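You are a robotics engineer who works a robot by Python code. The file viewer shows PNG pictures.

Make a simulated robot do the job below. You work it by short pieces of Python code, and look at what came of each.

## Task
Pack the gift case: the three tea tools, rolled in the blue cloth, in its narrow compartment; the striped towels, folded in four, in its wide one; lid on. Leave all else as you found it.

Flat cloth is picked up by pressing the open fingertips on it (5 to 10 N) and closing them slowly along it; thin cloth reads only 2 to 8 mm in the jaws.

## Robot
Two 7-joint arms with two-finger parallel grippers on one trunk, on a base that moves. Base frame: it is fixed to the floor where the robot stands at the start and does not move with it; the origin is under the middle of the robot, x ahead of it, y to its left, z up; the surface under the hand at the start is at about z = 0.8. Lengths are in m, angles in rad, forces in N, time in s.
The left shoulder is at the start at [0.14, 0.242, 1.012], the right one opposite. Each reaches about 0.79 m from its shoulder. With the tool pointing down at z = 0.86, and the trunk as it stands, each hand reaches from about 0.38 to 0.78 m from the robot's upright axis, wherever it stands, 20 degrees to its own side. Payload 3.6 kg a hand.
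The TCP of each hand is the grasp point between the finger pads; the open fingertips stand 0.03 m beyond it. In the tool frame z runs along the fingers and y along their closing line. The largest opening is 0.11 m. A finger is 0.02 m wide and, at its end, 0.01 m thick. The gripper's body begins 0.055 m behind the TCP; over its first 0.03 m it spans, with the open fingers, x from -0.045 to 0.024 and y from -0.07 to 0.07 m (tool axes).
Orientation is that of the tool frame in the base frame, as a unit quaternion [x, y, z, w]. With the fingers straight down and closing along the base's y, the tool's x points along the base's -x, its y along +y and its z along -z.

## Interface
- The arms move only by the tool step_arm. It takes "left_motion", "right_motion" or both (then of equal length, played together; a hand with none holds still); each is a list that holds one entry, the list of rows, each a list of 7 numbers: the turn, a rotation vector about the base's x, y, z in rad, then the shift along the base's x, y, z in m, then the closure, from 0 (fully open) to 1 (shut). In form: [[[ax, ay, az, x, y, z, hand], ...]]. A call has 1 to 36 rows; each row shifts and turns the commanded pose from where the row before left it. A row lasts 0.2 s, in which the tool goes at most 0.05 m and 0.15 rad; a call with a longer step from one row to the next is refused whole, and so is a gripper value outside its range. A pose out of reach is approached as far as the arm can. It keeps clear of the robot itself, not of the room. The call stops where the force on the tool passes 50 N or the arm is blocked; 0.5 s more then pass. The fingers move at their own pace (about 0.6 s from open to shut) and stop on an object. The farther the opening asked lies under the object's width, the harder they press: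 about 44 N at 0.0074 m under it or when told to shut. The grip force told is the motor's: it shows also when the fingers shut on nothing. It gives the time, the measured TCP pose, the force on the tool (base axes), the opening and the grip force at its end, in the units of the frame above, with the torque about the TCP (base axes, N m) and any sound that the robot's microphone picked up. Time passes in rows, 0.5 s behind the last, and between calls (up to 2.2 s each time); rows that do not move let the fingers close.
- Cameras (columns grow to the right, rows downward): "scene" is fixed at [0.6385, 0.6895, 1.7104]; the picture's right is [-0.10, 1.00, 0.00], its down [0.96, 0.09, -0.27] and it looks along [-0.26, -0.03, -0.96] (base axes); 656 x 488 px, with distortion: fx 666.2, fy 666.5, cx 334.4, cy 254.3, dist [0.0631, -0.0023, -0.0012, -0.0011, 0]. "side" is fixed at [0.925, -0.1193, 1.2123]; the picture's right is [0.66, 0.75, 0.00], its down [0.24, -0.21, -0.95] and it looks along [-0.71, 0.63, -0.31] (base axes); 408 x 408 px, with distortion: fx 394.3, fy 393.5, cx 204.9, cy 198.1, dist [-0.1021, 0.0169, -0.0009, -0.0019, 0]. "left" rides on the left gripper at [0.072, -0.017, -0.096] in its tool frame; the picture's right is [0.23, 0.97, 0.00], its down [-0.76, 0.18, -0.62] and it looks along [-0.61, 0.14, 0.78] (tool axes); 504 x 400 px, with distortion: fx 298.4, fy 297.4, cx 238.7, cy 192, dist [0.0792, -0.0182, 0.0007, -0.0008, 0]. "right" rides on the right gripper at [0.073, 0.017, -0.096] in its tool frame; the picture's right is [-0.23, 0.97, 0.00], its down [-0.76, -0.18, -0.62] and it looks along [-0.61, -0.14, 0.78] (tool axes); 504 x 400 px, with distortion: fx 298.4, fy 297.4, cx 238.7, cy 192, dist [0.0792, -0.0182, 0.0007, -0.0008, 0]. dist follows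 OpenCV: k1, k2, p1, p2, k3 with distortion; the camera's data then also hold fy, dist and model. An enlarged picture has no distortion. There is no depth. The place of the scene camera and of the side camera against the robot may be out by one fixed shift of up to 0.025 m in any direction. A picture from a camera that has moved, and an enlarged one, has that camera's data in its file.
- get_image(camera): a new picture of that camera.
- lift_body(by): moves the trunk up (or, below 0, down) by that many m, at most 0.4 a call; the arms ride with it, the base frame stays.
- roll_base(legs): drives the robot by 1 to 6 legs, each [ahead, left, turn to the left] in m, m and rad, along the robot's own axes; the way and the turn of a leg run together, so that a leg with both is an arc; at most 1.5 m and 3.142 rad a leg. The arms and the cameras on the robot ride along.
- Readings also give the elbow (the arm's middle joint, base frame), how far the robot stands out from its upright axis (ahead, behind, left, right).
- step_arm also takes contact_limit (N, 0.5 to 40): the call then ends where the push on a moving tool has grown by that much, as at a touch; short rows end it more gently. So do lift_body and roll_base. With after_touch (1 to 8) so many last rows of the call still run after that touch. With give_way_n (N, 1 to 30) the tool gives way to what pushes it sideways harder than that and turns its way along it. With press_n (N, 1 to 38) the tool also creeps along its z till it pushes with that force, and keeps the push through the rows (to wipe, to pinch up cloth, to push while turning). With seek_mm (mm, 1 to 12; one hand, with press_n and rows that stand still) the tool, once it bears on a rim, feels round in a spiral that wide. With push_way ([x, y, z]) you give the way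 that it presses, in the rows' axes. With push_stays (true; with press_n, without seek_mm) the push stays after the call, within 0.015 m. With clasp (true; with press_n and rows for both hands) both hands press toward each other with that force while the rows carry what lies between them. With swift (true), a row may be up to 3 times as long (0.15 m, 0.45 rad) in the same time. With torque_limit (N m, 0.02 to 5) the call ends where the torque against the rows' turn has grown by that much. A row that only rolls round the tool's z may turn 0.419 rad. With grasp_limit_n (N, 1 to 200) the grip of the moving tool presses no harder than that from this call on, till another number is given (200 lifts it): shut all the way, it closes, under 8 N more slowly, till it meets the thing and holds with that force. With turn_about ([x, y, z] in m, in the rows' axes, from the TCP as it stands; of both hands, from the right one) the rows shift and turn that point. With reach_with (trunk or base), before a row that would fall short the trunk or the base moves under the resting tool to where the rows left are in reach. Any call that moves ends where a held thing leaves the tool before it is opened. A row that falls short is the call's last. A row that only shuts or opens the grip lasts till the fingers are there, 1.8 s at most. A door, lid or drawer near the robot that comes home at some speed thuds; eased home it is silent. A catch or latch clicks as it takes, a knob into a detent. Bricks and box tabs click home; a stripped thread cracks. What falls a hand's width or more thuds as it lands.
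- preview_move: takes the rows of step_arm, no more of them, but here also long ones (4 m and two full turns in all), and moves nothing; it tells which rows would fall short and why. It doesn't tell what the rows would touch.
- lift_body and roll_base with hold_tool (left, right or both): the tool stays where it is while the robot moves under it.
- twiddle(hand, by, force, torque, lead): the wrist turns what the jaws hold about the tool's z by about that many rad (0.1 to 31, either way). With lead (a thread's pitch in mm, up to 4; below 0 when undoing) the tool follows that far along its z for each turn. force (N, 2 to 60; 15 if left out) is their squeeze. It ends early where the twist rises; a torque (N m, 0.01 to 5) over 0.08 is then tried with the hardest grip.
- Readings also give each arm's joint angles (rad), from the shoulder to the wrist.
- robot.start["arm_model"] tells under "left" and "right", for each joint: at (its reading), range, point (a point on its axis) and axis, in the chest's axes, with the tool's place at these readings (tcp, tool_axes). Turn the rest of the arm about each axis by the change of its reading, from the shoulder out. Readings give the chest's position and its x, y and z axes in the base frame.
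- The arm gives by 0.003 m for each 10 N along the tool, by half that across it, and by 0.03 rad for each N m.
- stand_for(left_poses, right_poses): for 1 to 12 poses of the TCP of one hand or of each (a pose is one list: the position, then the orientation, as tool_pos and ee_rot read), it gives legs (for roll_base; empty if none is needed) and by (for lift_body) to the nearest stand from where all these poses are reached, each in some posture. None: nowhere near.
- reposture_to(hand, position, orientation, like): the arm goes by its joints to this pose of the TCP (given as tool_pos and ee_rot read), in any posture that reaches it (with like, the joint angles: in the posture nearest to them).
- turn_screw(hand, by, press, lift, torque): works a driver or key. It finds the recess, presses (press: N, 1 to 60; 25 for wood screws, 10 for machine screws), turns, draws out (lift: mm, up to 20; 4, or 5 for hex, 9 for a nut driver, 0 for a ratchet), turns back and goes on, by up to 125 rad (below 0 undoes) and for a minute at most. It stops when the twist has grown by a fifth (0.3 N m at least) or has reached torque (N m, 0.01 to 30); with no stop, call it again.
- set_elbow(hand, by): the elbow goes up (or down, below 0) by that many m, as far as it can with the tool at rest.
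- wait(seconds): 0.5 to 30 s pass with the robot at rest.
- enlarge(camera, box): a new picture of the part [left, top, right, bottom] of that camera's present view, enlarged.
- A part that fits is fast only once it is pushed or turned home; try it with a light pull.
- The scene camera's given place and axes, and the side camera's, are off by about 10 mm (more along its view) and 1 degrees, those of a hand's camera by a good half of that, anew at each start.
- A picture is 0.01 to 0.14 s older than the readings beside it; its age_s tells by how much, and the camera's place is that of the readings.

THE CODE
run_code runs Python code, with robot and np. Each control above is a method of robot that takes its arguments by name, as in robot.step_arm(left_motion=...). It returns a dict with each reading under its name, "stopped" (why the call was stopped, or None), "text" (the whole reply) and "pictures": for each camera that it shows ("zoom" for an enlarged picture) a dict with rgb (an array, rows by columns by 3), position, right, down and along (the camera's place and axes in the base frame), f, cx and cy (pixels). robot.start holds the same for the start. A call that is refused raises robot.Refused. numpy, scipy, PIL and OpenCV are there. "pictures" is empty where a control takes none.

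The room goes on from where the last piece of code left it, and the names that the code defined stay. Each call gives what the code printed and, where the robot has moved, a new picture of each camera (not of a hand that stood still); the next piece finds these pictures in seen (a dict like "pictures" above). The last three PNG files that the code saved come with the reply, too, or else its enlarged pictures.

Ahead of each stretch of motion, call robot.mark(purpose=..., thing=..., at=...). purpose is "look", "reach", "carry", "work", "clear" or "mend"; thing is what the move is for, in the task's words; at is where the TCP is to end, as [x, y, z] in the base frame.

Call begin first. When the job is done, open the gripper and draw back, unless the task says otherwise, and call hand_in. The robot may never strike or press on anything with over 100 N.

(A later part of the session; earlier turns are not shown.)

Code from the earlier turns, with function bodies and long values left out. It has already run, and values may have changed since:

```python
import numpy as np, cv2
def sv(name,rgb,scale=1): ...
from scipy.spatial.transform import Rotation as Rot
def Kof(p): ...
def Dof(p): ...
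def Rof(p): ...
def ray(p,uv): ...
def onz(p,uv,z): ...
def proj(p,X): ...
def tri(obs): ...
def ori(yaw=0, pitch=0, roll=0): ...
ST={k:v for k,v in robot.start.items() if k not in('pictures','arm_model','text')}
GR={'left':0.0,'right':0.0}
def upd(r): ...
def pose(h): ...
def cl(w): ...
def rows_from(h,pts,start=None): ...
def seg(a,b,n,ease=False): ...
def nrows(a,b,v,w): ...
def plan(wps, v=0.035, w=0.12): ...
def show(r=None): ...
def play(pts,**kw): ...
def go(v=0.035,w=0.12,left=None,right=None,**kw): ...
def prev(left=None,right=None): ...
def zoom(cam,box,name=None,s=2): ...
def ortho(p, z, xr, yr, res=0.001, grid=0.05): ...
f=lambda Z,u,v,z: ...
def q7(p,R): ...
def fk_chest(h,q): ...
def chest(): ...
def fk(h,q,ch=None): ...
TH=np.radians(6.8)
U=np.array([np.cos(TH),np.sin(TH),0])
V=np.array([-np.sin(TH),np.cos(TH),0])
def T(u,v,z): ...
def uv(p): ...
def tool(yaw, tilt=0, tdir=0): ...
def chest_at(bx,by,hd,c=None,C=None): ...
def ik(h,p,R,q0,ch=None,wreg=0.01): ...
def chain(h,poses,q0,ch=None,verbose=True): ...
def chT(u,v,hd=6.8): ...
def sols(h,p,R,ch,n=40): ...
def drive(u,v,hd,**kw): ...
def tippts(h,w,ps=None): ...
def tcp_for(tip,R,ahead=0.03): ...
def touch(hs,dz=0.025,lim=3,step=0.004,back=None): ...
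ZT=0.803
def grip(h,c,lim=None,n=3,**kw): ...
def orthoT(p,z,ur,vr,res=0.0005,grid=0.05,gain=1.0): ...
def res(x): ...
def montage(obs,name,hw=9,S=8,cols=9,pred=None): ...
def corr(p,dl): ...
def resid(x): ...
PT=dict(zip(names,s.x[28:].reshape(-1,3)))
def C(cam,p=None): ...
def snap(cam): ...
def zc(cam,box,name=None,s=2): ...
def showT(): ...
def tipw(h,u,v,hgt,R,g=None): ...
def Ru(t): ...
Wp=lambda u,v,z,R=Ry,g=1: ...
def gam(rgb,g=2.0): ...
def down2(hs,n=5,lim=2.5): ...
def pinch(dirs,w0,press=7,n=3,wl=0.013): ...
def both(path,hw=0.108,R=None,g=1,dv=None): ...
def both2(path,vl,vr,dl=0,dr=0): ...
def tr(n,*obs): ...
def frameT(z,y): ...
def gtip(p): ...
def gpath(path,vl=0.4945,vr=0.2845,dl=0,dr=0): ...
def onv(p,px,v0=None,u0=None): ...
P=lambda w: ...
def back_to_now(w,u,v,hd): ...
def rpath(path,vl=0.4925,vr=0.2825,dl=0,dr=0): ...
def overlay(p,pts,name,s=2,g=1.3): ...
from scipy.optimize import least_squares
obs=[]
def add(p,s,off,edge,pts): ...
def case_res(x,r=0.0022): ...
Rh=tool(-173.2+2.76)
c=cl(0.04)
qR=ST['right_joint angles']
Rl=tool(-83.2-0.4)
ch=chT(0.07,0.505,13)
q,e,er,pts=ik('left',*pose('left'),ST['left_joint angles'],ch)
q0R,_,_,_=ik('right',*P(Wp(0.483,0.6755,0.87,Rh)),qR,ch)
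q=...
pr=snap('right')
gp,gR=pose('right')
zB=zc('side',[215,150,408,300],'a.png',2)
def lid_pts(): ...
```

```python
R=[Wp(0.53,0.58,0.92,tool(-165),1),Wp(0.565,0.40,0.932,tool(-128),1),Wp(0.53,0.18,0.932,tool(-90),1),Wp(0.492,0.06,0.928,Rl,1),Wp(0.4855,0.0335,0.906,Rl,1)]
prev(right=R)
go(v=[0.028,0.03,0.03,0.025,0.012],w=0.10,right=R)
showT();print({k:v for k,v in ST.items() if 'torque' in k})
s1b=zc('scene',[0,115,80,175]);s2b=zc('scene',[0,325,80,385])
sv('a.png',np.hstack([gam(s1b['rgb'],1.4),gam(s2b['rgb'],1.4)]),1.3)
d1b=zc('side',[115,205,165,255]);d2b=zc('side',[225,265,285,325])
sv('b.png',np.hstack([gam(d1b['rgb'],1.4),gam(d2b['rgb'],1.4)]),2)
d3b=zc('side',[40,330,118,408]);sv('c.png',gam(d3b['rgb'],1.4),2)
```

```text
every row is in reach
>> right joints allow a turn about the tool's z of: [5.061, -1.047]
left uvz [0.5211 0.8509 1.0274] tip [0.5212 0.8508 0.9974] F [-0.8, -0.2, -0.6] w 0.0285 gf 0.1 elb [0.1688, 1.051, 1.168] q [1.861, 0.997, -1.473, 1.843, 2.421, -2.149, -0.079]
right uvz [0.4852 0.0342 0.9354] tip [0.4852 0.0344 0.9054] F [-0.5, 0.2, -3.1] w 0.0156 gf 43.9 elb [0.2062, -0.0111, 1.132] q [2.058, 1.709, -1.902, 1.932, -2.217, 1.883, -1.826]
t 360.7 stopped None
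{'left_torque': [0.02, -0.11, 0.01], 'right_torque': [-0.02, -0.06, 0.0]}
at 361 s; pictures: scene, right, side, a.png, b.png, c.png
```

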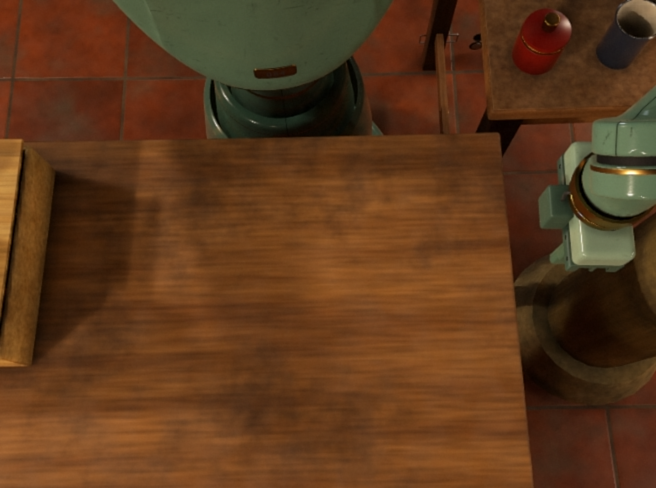

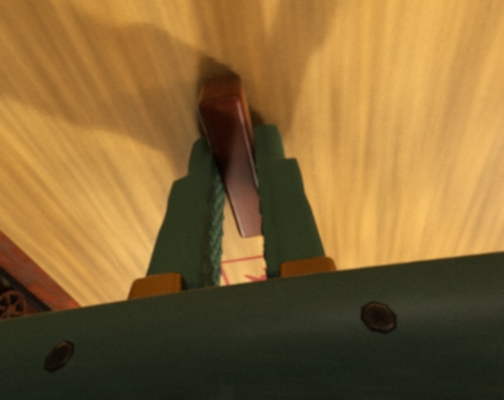

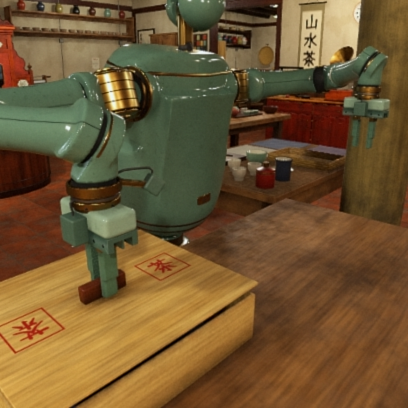

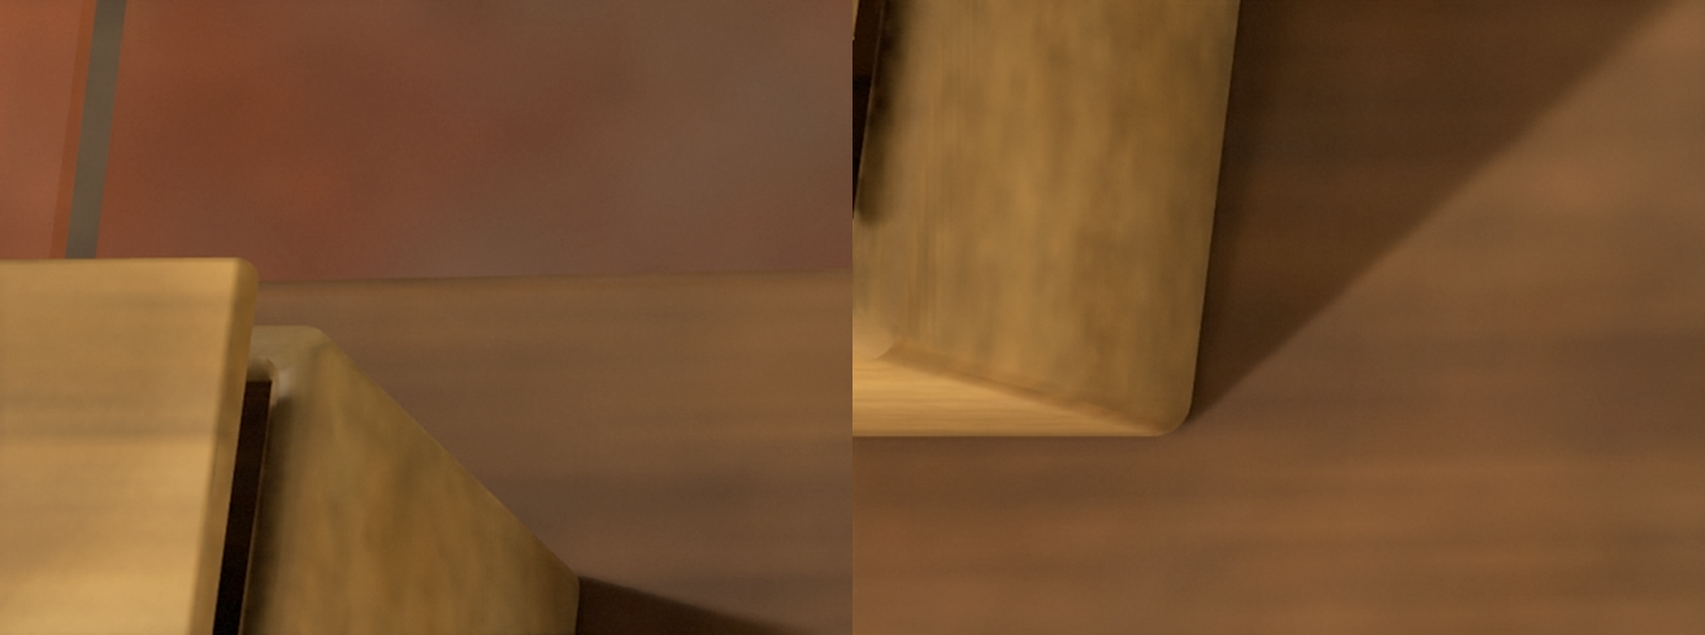

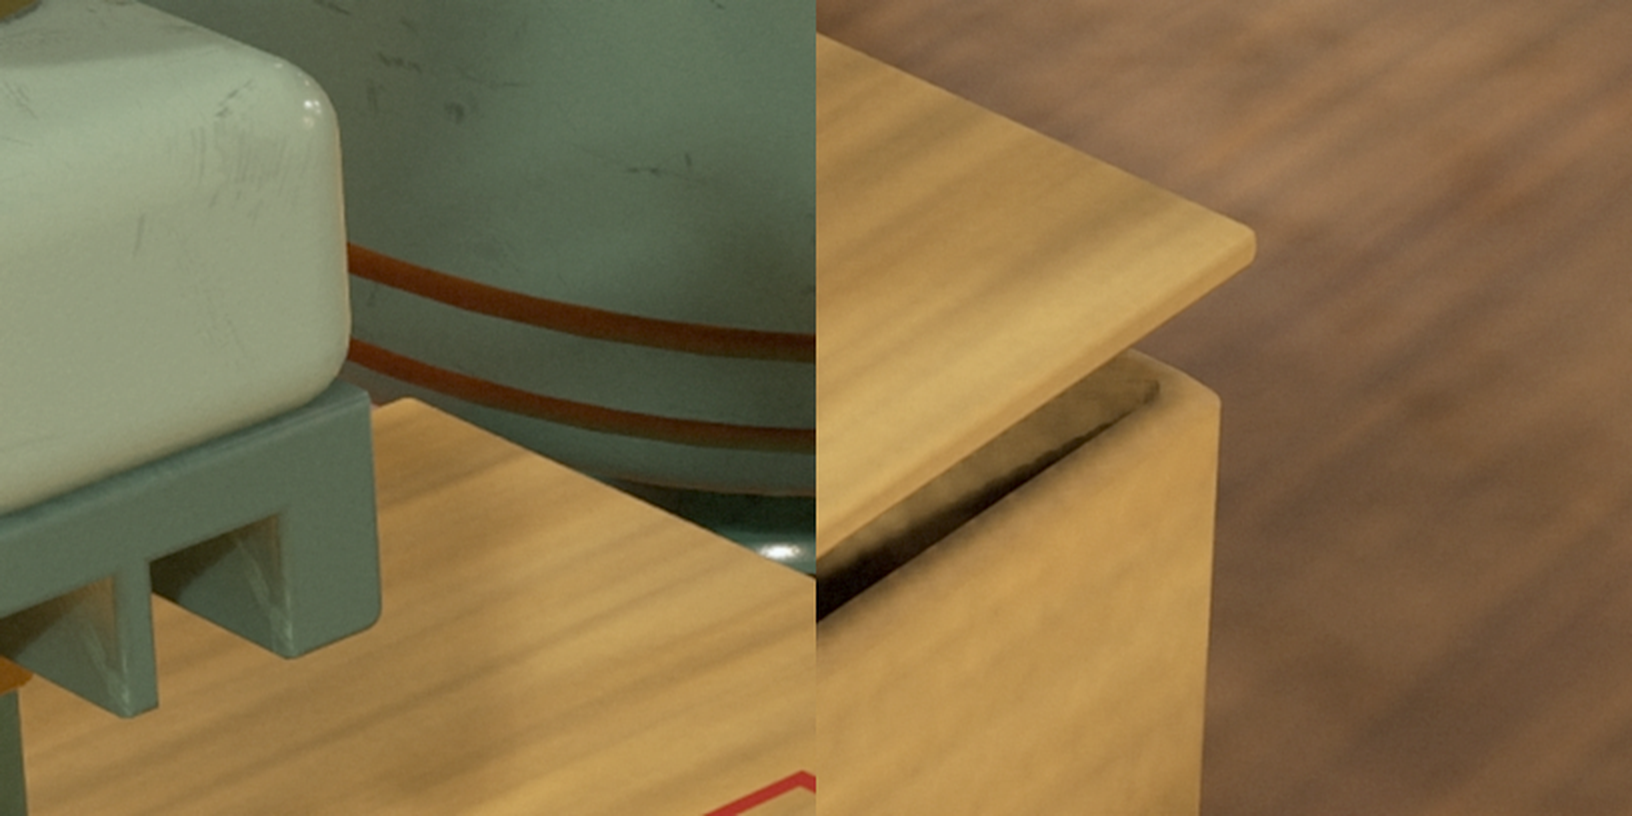

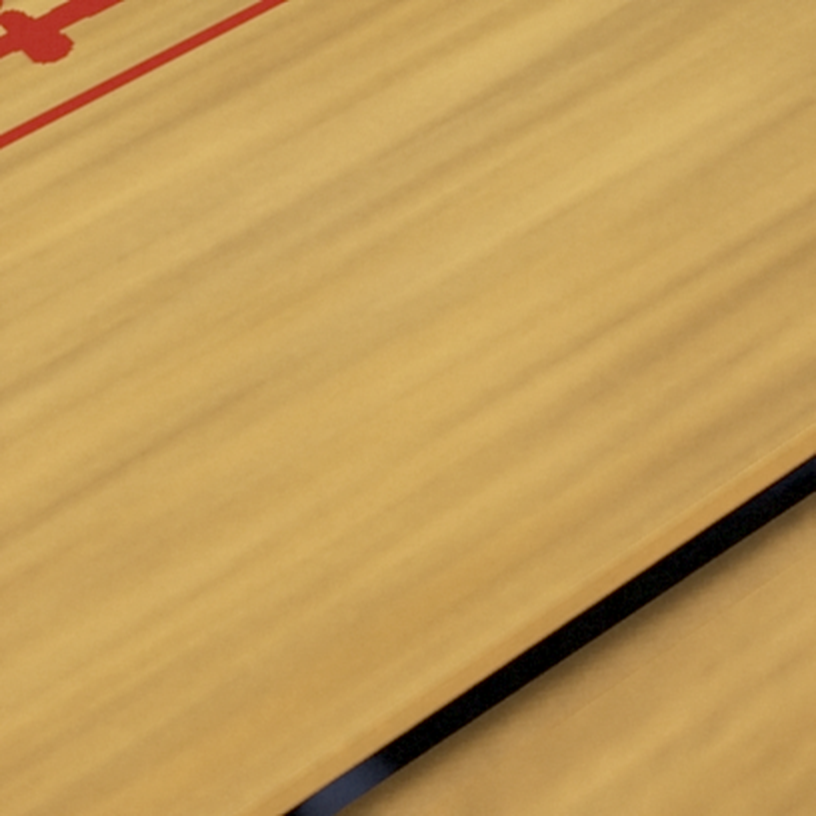

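```python
d4b=zc('side',[0,235,90,325]);d5b=zc('side',[0,340,68,408])
sv('a.png',np.hstack([gam(d4b['rgb'],1.4),gam(d5b['rgb'],1.4)]),2)
s3b=zc('scene',[0,270,80,330]);sv('b.png',gam(s3b['rgb'],1.4),1.3)
```

```text
at 361 s; pictures: a.png, b.png
```

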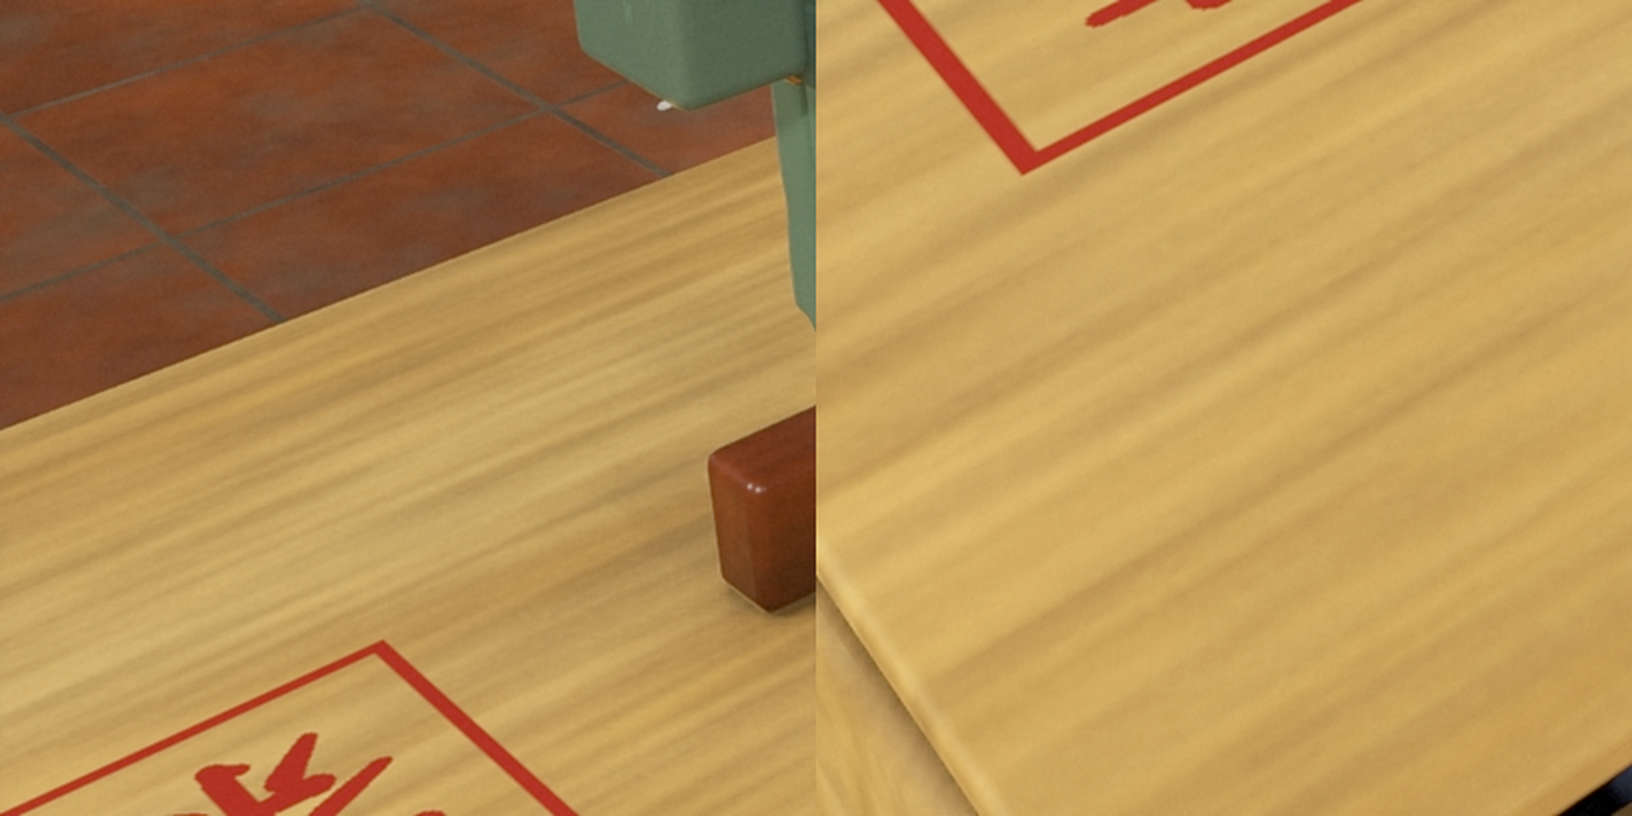

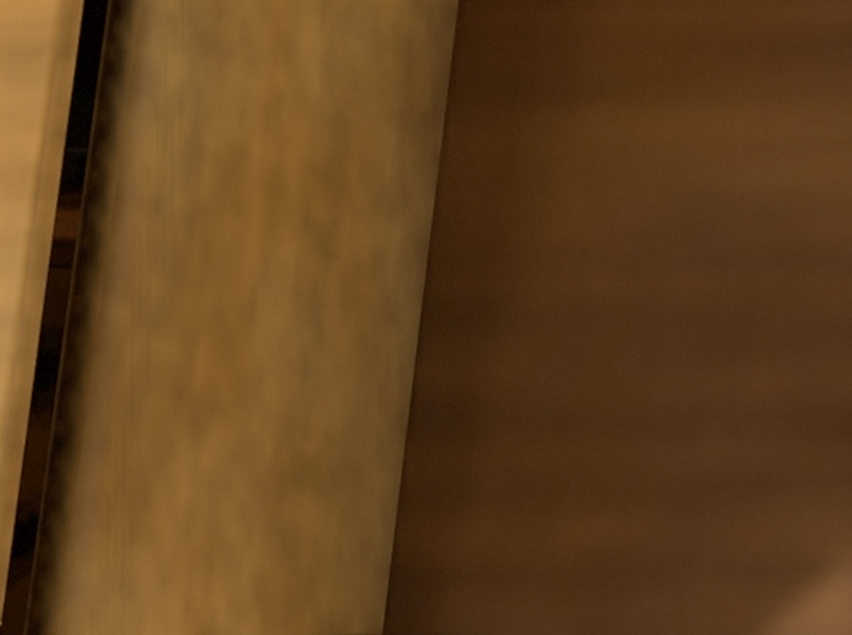

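```python
cobs=[o for o in obs]
lobs=[]
def addl(p,s,off,edge,pts):
    for x,y in pts: lobs.append((p,np.array([(x-off+0.5)/s-0.5,(y+0.5)/s-0.5]),edge))
addl(s1b,1.3,0,'Ntop',[(0,260),(120,258),(230,257)]);addl(s1b,1.3,0,'Lbot',[(256,290),(235,460),(213,625)])
addl(s3b,1.3,0,'Lbot',[(82,5),(43,315),(4,620)])
addl(d1b,2,0,'Ltop',[(430,406),(620,490),(810,575)])
addl(d2b,2,816,'Ltop',[(825,36),(1040,135),(1240,226)]);addl(d2b,2,816,'FLv',[(1256,247)]);addl(d2b,2,816,'Fbot',[(1240,273),(1030,414),(825,552)])
addl(d3b,2,0,'Fbot',[(810,457),(560,630),(295,808)])
addl(d4b,2,0,'Ntop',[(5,429),(400,279),(765,139)])
addl(d5b,2,816,'Rbot',[(820,580),(900,700),(975,810)])
n0=len(obs);add(d3b,2,0,'Fin',[(810,492),(590,645),(360,810)]);cobs=list(obs)
def camof(p):
    o=np.array(p['position']);return 'scene' if o[2]>1.5 else ('side' if o[0]>0.85 else 'right')
def sil(p,q,P0,dv,nn,r,sh):
    d=ray(p,q.reshape(1,2))[0];n=np.cross(d,dv);n/=np.linalg.norm(n)
    if n@nn<0:n=-n
    return (np.array(p['position'])+sh[camof(p)]-P0)@n-r
def joint(x,lobs,L=0.35,W=0.28):
    cu,cv,yw,zt,t,r=x[:6];lu,lv,lz,lyw,lrx,lry,th=x[6:13];sh={'scene':x[13:16],'side':x[16:19],'right':x[19:22]};Lc,Wc=x[22:24]
    Rz=Rot.from_euler('z',TH+yw);c=T(cu,cv,0);a=Wc/2-r;b=Lc/2-r
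    E={'Ntop':([-a,0,zt-r],[0,1,0],[-1,0,1]),'Ltop':([0,b,zt-r],[1,0,0],[0,1,1]),'Rtop':([0,-b,zt-r],[1,0,0],[0,-1,1]),
       'NLv':([-a,b,0.84],[0,0,1],[-1,1,0]),'FLv':([a,b,0.84],[0,0,1],[1,1,0]),'Lbot':([0,b,ZT+r],[1,0,0],[0,1,-1]),'Fbot':([a,0,ZT+r],[0,1,0],[1,0,-1]),
       'Lin':([0,Lc/2-t+r,zt-r],[1,0,0],[0,-1,1]),'Fin':([Wc/2-t+r,0,zt-r],[0,1,0],[-1,0,1])}
    out=[]
    for p,q,e in cobs:
        P0,dv,nn=[np.array(k,float) for k in E[e]];out.append(sil(p,q,Rz.apply(P0)+c,Rz.apply(dv),Rz.apply(nn),r,sh)*(0.3 if 'bot' in e else 1))
    rl=0.001;Rl_=Rot.from_euler('z',TH+lyw)*Rot.from_rotvec([lrx,lry,0]);cl_=T(lu,lv,lz);a=W/2-rl;b=L/2-rl
    E={'Ntop':([-a,0,-rl],[0,1,0],[-1,0,1]),'Ltop':([0,b,-rl],[1,0,0],[0,1,1]),'Lbot':([0,b,-th+rl],[1,0,0],[0,1,-1]),'Rbot':([0,-b,-th+rl],[1,0,0],[0,-1,-1]),'Fbot':([a,0,-th+rl],[0,1,0],[1,0,-1]),'FLv':([a,b,0],[0,0,1],[1,1,0])}
    for p,q,e in lobs:
        P0,dv,nn=[np.array(k,float) for k in E[e]];out.append(sil(p,q,Rl_.apply(P0)+cl_,Rl_.apply(dv),Rl_.apply(nn),rl,sh))
    pri=list(x[13:22]*0.1)+[(r-0.0022)*0.3,(th-0.004)*0.3,lrx*0.02,lry*0.02,(Lc-0.35)*0.3,(Wc-0.28)*0.3]
    return np.r_[out,pri]
x0=np.r_[0.484,0.0315,-0.006,0.882,0.006,0.0022,0.484,0.032,0.90,-0.006,0,0,0.004,np.zeros(9),0.35,0.28]
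s=least_squares(joint,x0,args=(lobs,));x=s.x;JX=x.copy()
print('case',x[:6].round(4),x[22:].round(4));print('lid',x[6:13].round(4));print('shifts',x[13:22].round(4))
print('lid-case du,dv',(x[6]-x[0]).round(4),(x[7]-x[1]).round(4),'dz',(x[8]-x[3]).round(4),'dyaw',np.degrees(x[9]-x[2]).round(2),'tilt',np.degrees(x[10:12]).round(2))
print((s.fun*1000).round(1))
p,R=pose('right');print('hand tilt',uv(R.apply([0,0,1])),'pred lid',uv(np.mean(lid_pts(),0)),[uv(k)[2] for k in lid_pts()])
```

```text
case [ 0.4858  0.0301 -0.0075  0.8855  0.0061  0.0024] [0.3498 0.2798]
lid [ 0.4877  0.0313  0.9043 -0.009   0.0192  0.0125  0.0043]
shifts [ 0.0012 -0.0036  0.0012 -0.0012  0.004  -0.0012  0.     -0.0004  0.0022]
lid-case du,dv 0.0018 0.0013 dz 0.0188 dyaw -0.09 tilt [1.1  0.71]
[-0.1  0.   0.1  0.   0.  -0.1 -0.1  0.1  0.4  0.1 -0.   0.1  0.1  0.  -0.   0.  -0.  -0.1 -0.3 -0.1  0.1  0.   0.2  0.3  0.2 -0.1 -0.2 -0.4 -0.1
 -0.1  0.1  0.4  0.2  0.2 -0.5 -0.2 -0.1 -0.   0.3  0.3  0.2  0.  -0.  -0.   0.4 -0.1 -1.  -0.1  0.   0.1 -0.1  0.1  0.  -0.2  0.   0.2 -0.2  0.1
  0.1  0.2 -0.  -0.1  0.   0.1 -0.  -0.1 -0.1  0.1 -0.  -0.  -0.1  0.1 -0.   0.1  0.   0.1 -0.4  0.1 -0.1  0.4 -0.1  0.  -0.   0.2  0.1  0.1  0.4
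  0.2 -0.1 -0. ]
hand tilt [ 0.0019  0.007  -1.    ] pred lid [0.4833 0.0321 0.9007] [np.float64(0.8986559208441044), np.float64(0.8993128415275675), np.float64(0.902294953840374), np.float64(0.9027264046843279)]
at 361 s; pictures: none, as the robot has not moved
```

```python
p,R=pose('right');lc_=p+R.apply([0,0,0.0345])
dR=Rot.from_rotvec(U*np.radians(-0.95)+V*np.radians(-0.5))
R2=dR*R;lc2=lc_-U*0.0018-V*0.0013+np.array([0,0,-0.004]);p2=lc2-R2.apply([0,0,0.0345])
z_hover=lc_[2]
go(v=0.002,w=0.008,right=[(p2,R2,1)])
r=upd(robot.step_arm(right_motion=[[[0,0,0,0,0,-0.0015,1.0]]*11],contact_limit=5));print(r['stopped']);print([l for l in r['text'].split('\n') if 'sound' in l.lower() or 'click' in l.lower()])
showT();print({k:v for k,v in ST.items() if 'torque' in k})
p,R=pose('right');print('sunk',z_hover-(p+R.apply([0,0,0.0345]))[2])
s1c=zc('scene',[0,115,80,175]);s2c=zc('scene',[0,325,80,385])
sv('a.png',np.hstack([gam(s1c['rgb'],1.4),gam(s2c['rgb'],1.4)]),1.3)
d2c=zc('side',[225,265,285,325]);d5c=zc('side',[0,318,120,408])
sv('b.png',np.hstack([gam(d5c['rgb'],1.4),gam(d2c['rgb'],1.4)]),2)
```

```text
>> right joints allow a turn about the tool's z of: [5.061, -1.222]
stopped in row 10 (right hand): the force on the tool changed by as much as was asked; the commanded pose now lies on the row's line, as far along as the tool got
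[]
left uvz [0.5209 0.8509 1.0274] tip [0.521  0.8509 0.9974] F [-0.7, -0.3, -0.5] w 0.0285 gf 0.1 elb [0.1688, 1.051, 1.168] q [1.862, 0.998, -1.473, 1.845, 2.424, -2.15, -0.077]
right uvz [0.4837 0.0331 0.921 ] tip [0.4841 0.0327 0.891 ] F [-0.9, -0.1, -1.3] w 0.0156 gf 43.9 elb [0.2041, -0.011, 1.128] q [2.082, 1.717, -1.967, 1.944, -2.232, 1.831, -1.791]
t 364.1 stopped stopped in row 10 (right hand): the force on the tool changed by as much as was asked; the commanded pose now lies on the row's line, as far along as the tool got
{'left_torque': [0.03, -0.09, 0.01], 'right_torque': [-0.03, -0.05, 0.02]}
sunk 0.014395300577384695
at 364 s; pictures: scene, right, side, a.png, b.png
```

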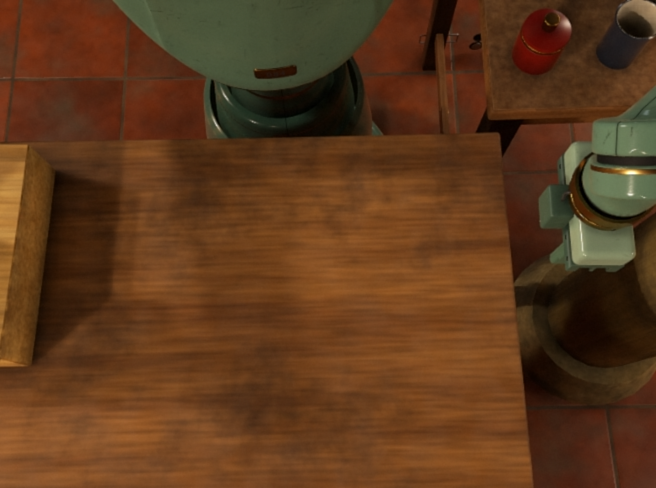

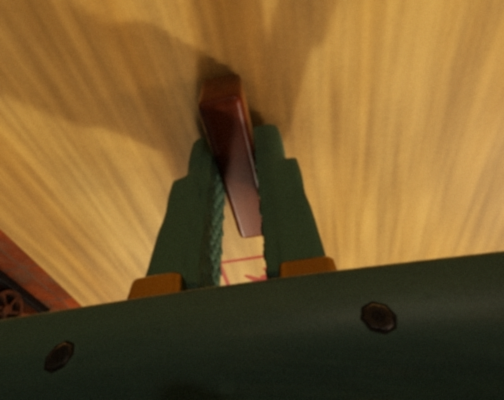

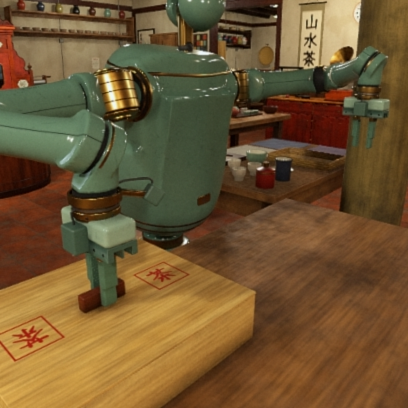

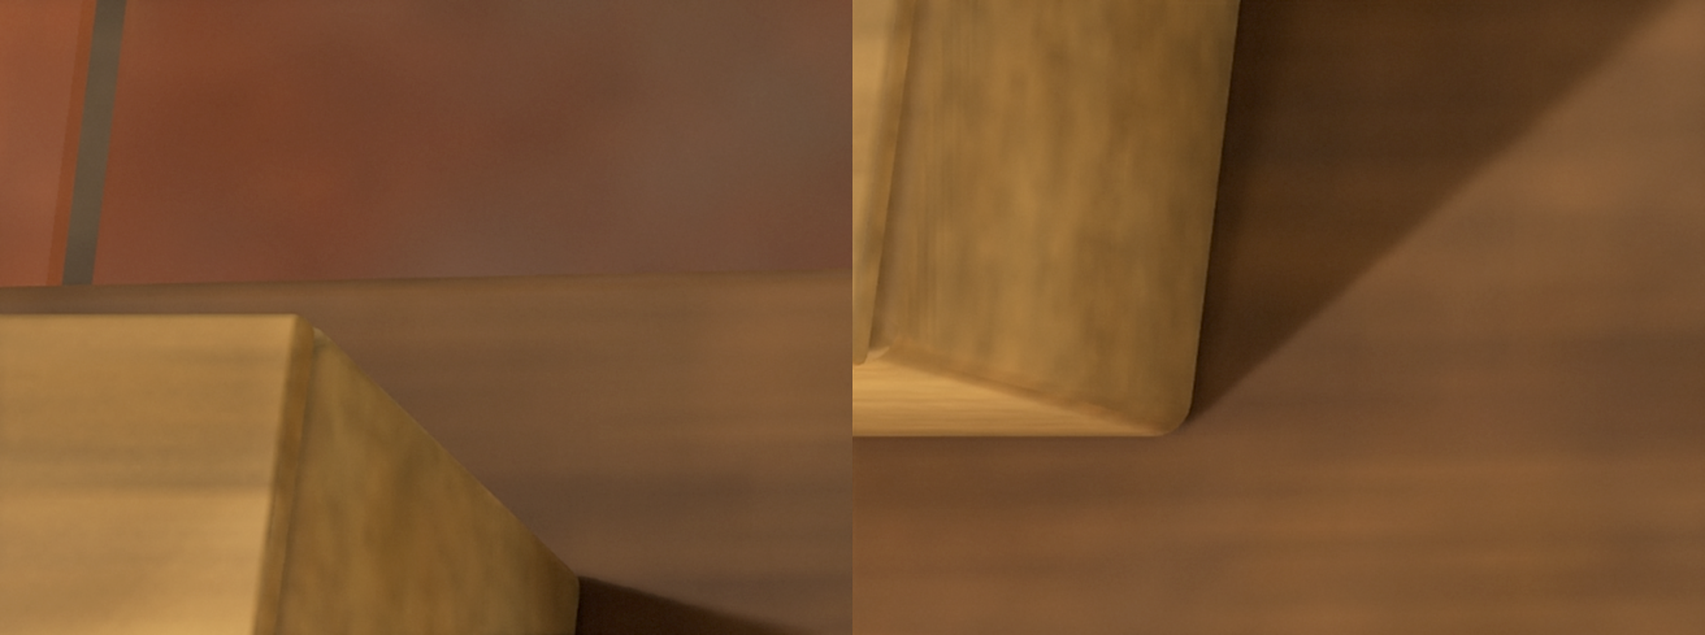

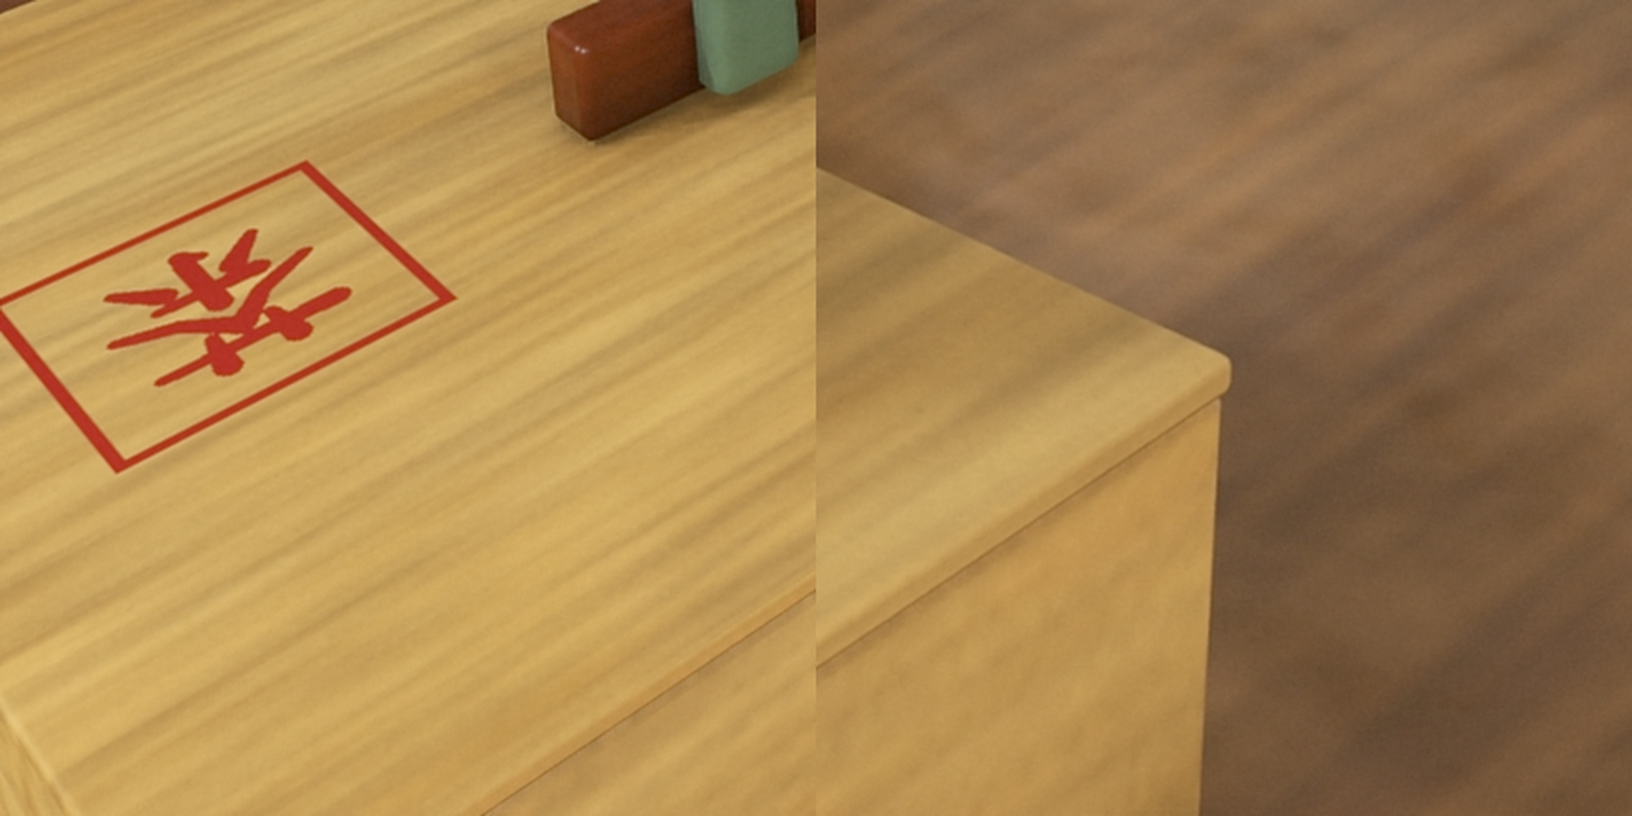

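```python
p0,_=pose('right')
robot.mark(purpose='work',thing='lid',at=list(map(float,p0)))
r=upd(robot.step_arm(right_motion=[[[0,0,0,0,0,0,1.0]]*6],press_n=35))
print(r['text'])
p1,_=pose('right');print('sunk',p0[2]-p1[2])
d2c=zc('side',[225,265,285,325]);d5c=zc('side',[0,318,120,408])
sv('b.png',np.hstack([gam(d5c['rgb'],1.4),gam(d2c['rgb'],1.4)]),2)
```

```text
time: 365.4
left_tool_pos: [0.4146, 0.9074, 1.0274]
left_ee_rot: [0.665, 0.747, 0.0, 0.002]
left_wrist_force: [-0.7, -0.2, -0.4]
left_mean force: [-0.75, -0.14, -0.4]
left_torque: [0.02, -0.1, 0.0]
left_grip_width: 0.0285
left_grip_force: 0.1
left_joint angles: [1.861, 0.997, -1.473, 1.843, 2.423, -2.149, -0.079]
left_elbow: [0.1688, 1.051, 1.168]
right_tool_pos: [0.4764, 0.0901, 0.921]
right_ee_rot: [0.666, 0.745, 0.001, 0.009]
right_wrist_force: [-3.3, -7.0, 31.3]
right_mean force: [-1.27, -5.41, 24.35]
right_torque: [-0.02, 0.2, 0.01]
right_grip_width: 0.0156
right_grip_force: 44.0
right_joint angles: [2.072, 1.71, -1.963, 1.936, -2.224, 1.819, -1.789]
right_elbow: [0.2051, -0.011, 1.1289]
right joints allow a turn about the tool's z of: [4.887, -1.222]
trunk travel left (down, up): [-0.261, 0.502]
robot x, y, heading: [0.0089, 0.513, 0.227]
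stands out: [0.54, 0.32, 0.56, 0.62]
chest position: [0.071, 0.5283, 1.1484]
chest axes: [[0.9578, 0.2217, -0.1828], [-0.2258, 0.9742, -0.0013], [0.1778, 0.0425, 0.9831]]
sunk 0.0
at 365 s; pictures: scene, side, b.png
```

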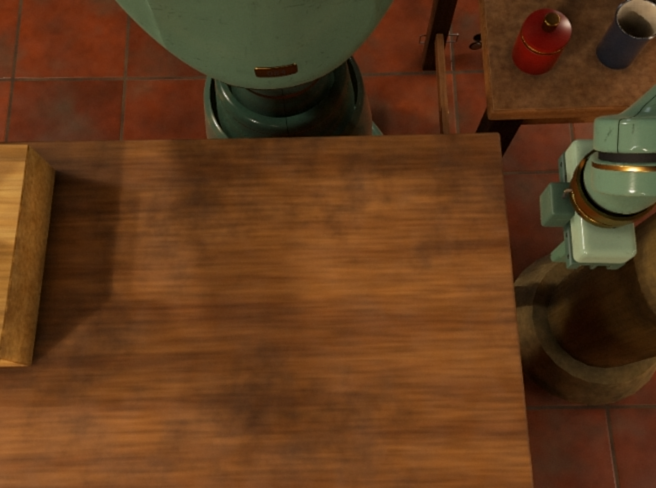

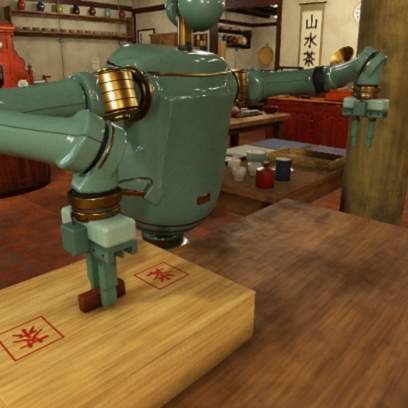

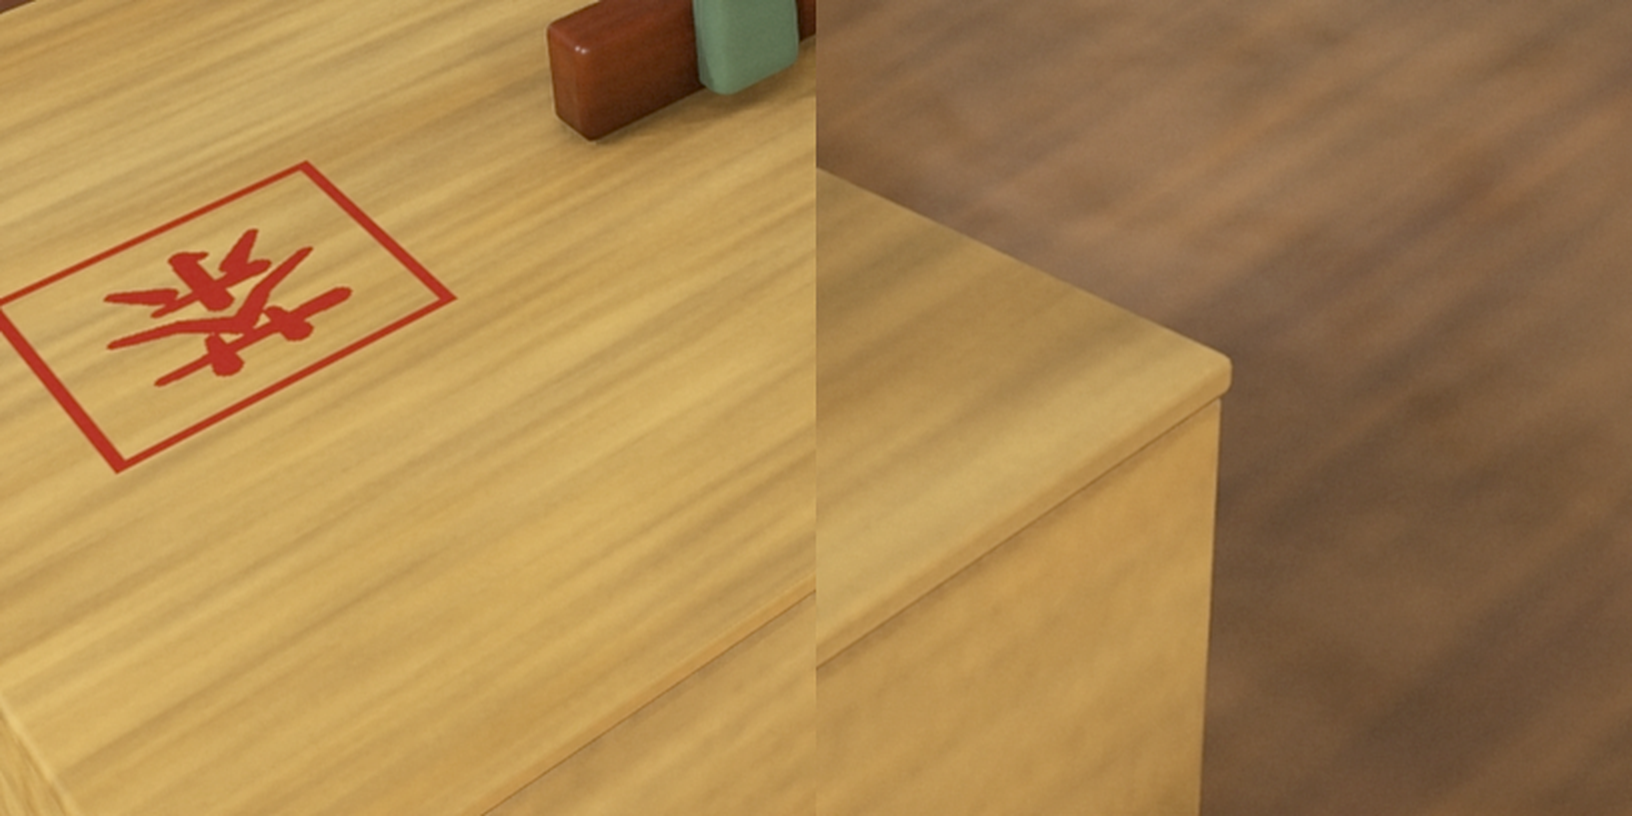

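```python
r=upd(robot.wait(seconds=0.5));print(r['right_wrist_force'],r.get('right_mean force'),r['right_tool_pos'],r['right_torque'])
```

```text
[-2.7, -7.5, 30.5] [-2.61, -7.43, 30.69] [0.4764, 0.0901, 0.921] [-0.03, 0.21, 0.0]
at 366 s; pictures: scene, side
```

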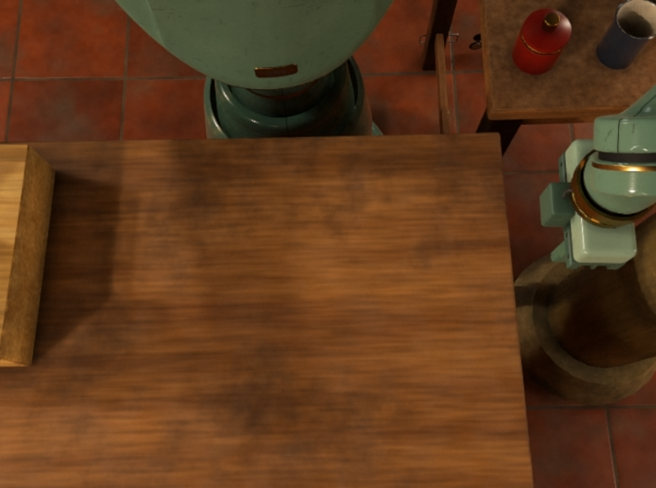

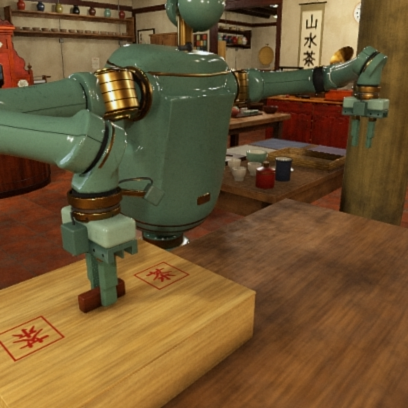

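```python
end=Wp(0.46,0.10,1.02,Rl,0.0)
robot.mark(purpose='clear',thing='lid',at=list(map(float,end[0])))
rows=[[0,0,0,0,0,0.003,1.0]]*3+[[0,0,0,0,0,0,1.0]]+[[0,0,0,0,0,0,cl(0.04)]]*2+[[0,0,0,0,0,0.012,cl(0.06)],[0,0,0,0,0,0.025,cl(0.085)]]
step=(end[0]-(pose('right')[0]+np.array([0,0,0.037])))/4
rows+=[[0,0,0,*map(float,step),0.0]]*4
lrows=[[0,0,0,0,0,0,GR['left']]]*6+[[0,0,0,0,0,0,0.0]]*6
r=upd(robot.step_arm(right_motion=[rows],left_motion=[lrows]));GR['right']=0.0;GR['left']=0.0
print([l for l in r['text'].split('\n') if not any(l.startswith(s) for s in('left_','right_','time','trunk travel','robot x','stands out','chest'))])
showT()
s1c=zc('scene',[0,115,80,175]);s2c=zc('scene',[0,325,80,385])
sv('a.png',np.hstack([gam(s1c['rgb'],1.4),gam(s2c['rgb'],1.4)]),1.1)
zc('side',[0,200,280,408],'b.png',2)
```

```text
["left joints allow a turn about the tool's z of: [3.316, -3.491]", "right joints allow a turn about the tool's z of: [4.887, -1.047]"]
left uvz [0.5209 0.8511 1.0275] tip [0.521  0.8511 0.9975] F [-0.5, -0.5, -0.5] w 0.11 gf 0.0 elb [0.1688, 1.051, 1.168] q [1.862, 0.997, -1.473, 1.843, 2.424, -2.15, -0.077]
right uvz [0.4591 0.1008 1.0456] tip [0.4594 0.1003 1.0156] F [-0.2, 0.1, 0.0] w 0.11 gf 0.0 elb [0.2208, -0.008, 1.1458] q [2.098, 1.653, -1.567, 2.147, -2.321, 2.386, -1.841]
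t 369.0 stopped None
at 369 s; pictures: scene, right, left, side, a.png, b.png
```

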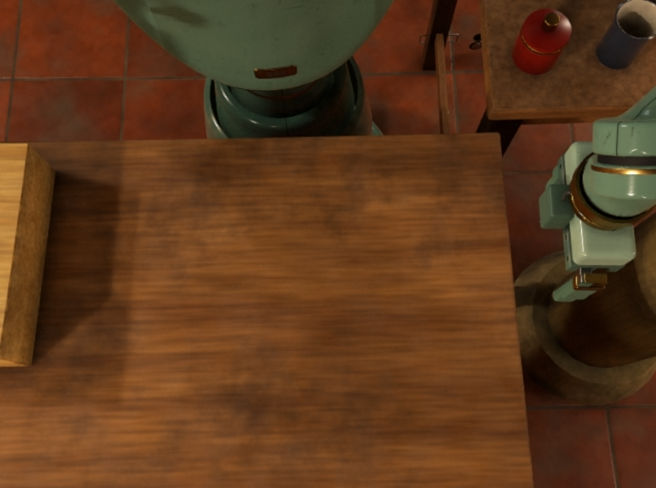

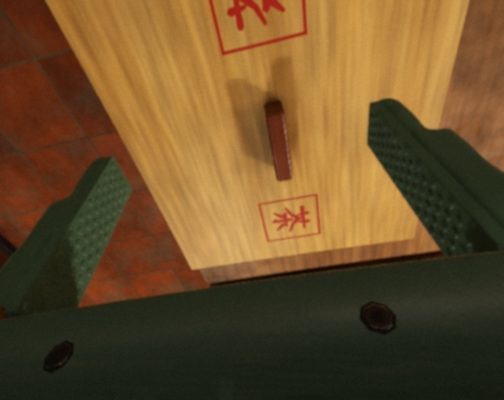

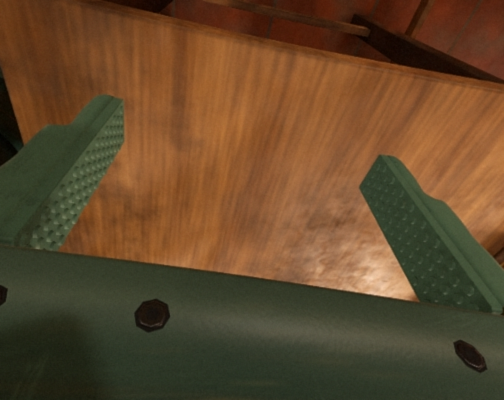

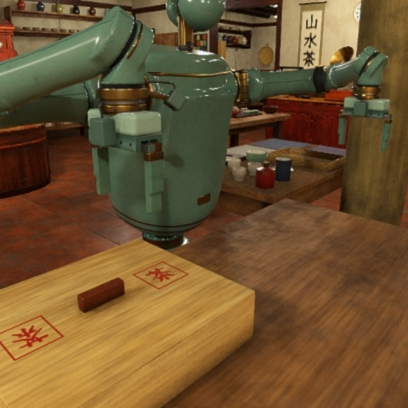

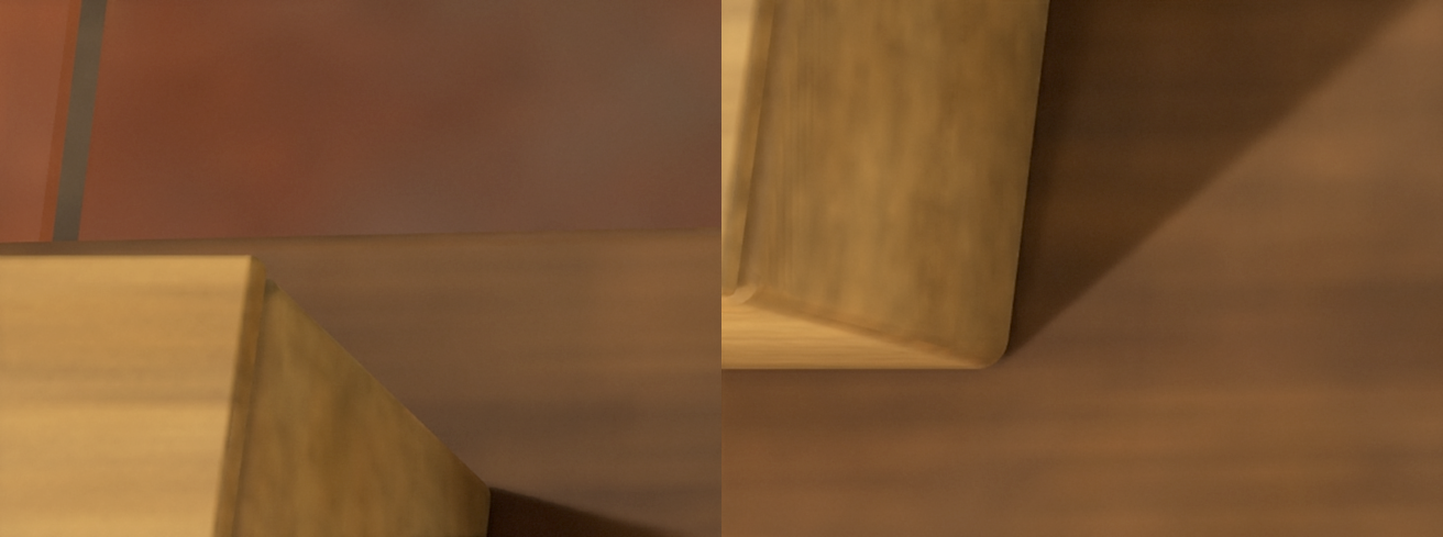

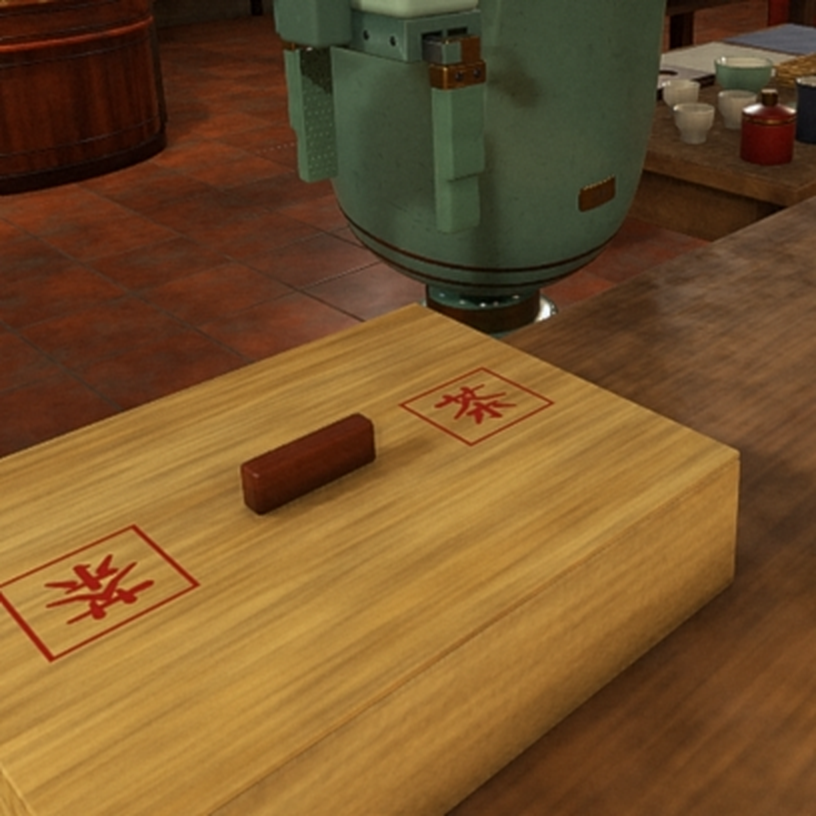

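```python
e1=zc('side',[115,215,165,265]);e2=zc('side',[225,265,285,325]);e3=zc('side',[0,348,90,408])
sv('a.png',np.hstack([gam(e1['rgb'],1.4),gam(e2['rgb'],1.4),gam(e3['rgb'],1.4)]),1.4)
p0_=robot.start['pictures'] if 'pictures' in robot.start else robot.start
sv('b.png',np.hstack([p0_['scene']['rgb'],snap('scene')['rgb']]),1.2)
sv('c.png',np.hstack([p0_['side']['rgb'],snap('side')['rgb']]),1.8)
```

```text
at 369 s; pictures: a.png, b.png, c.png
```

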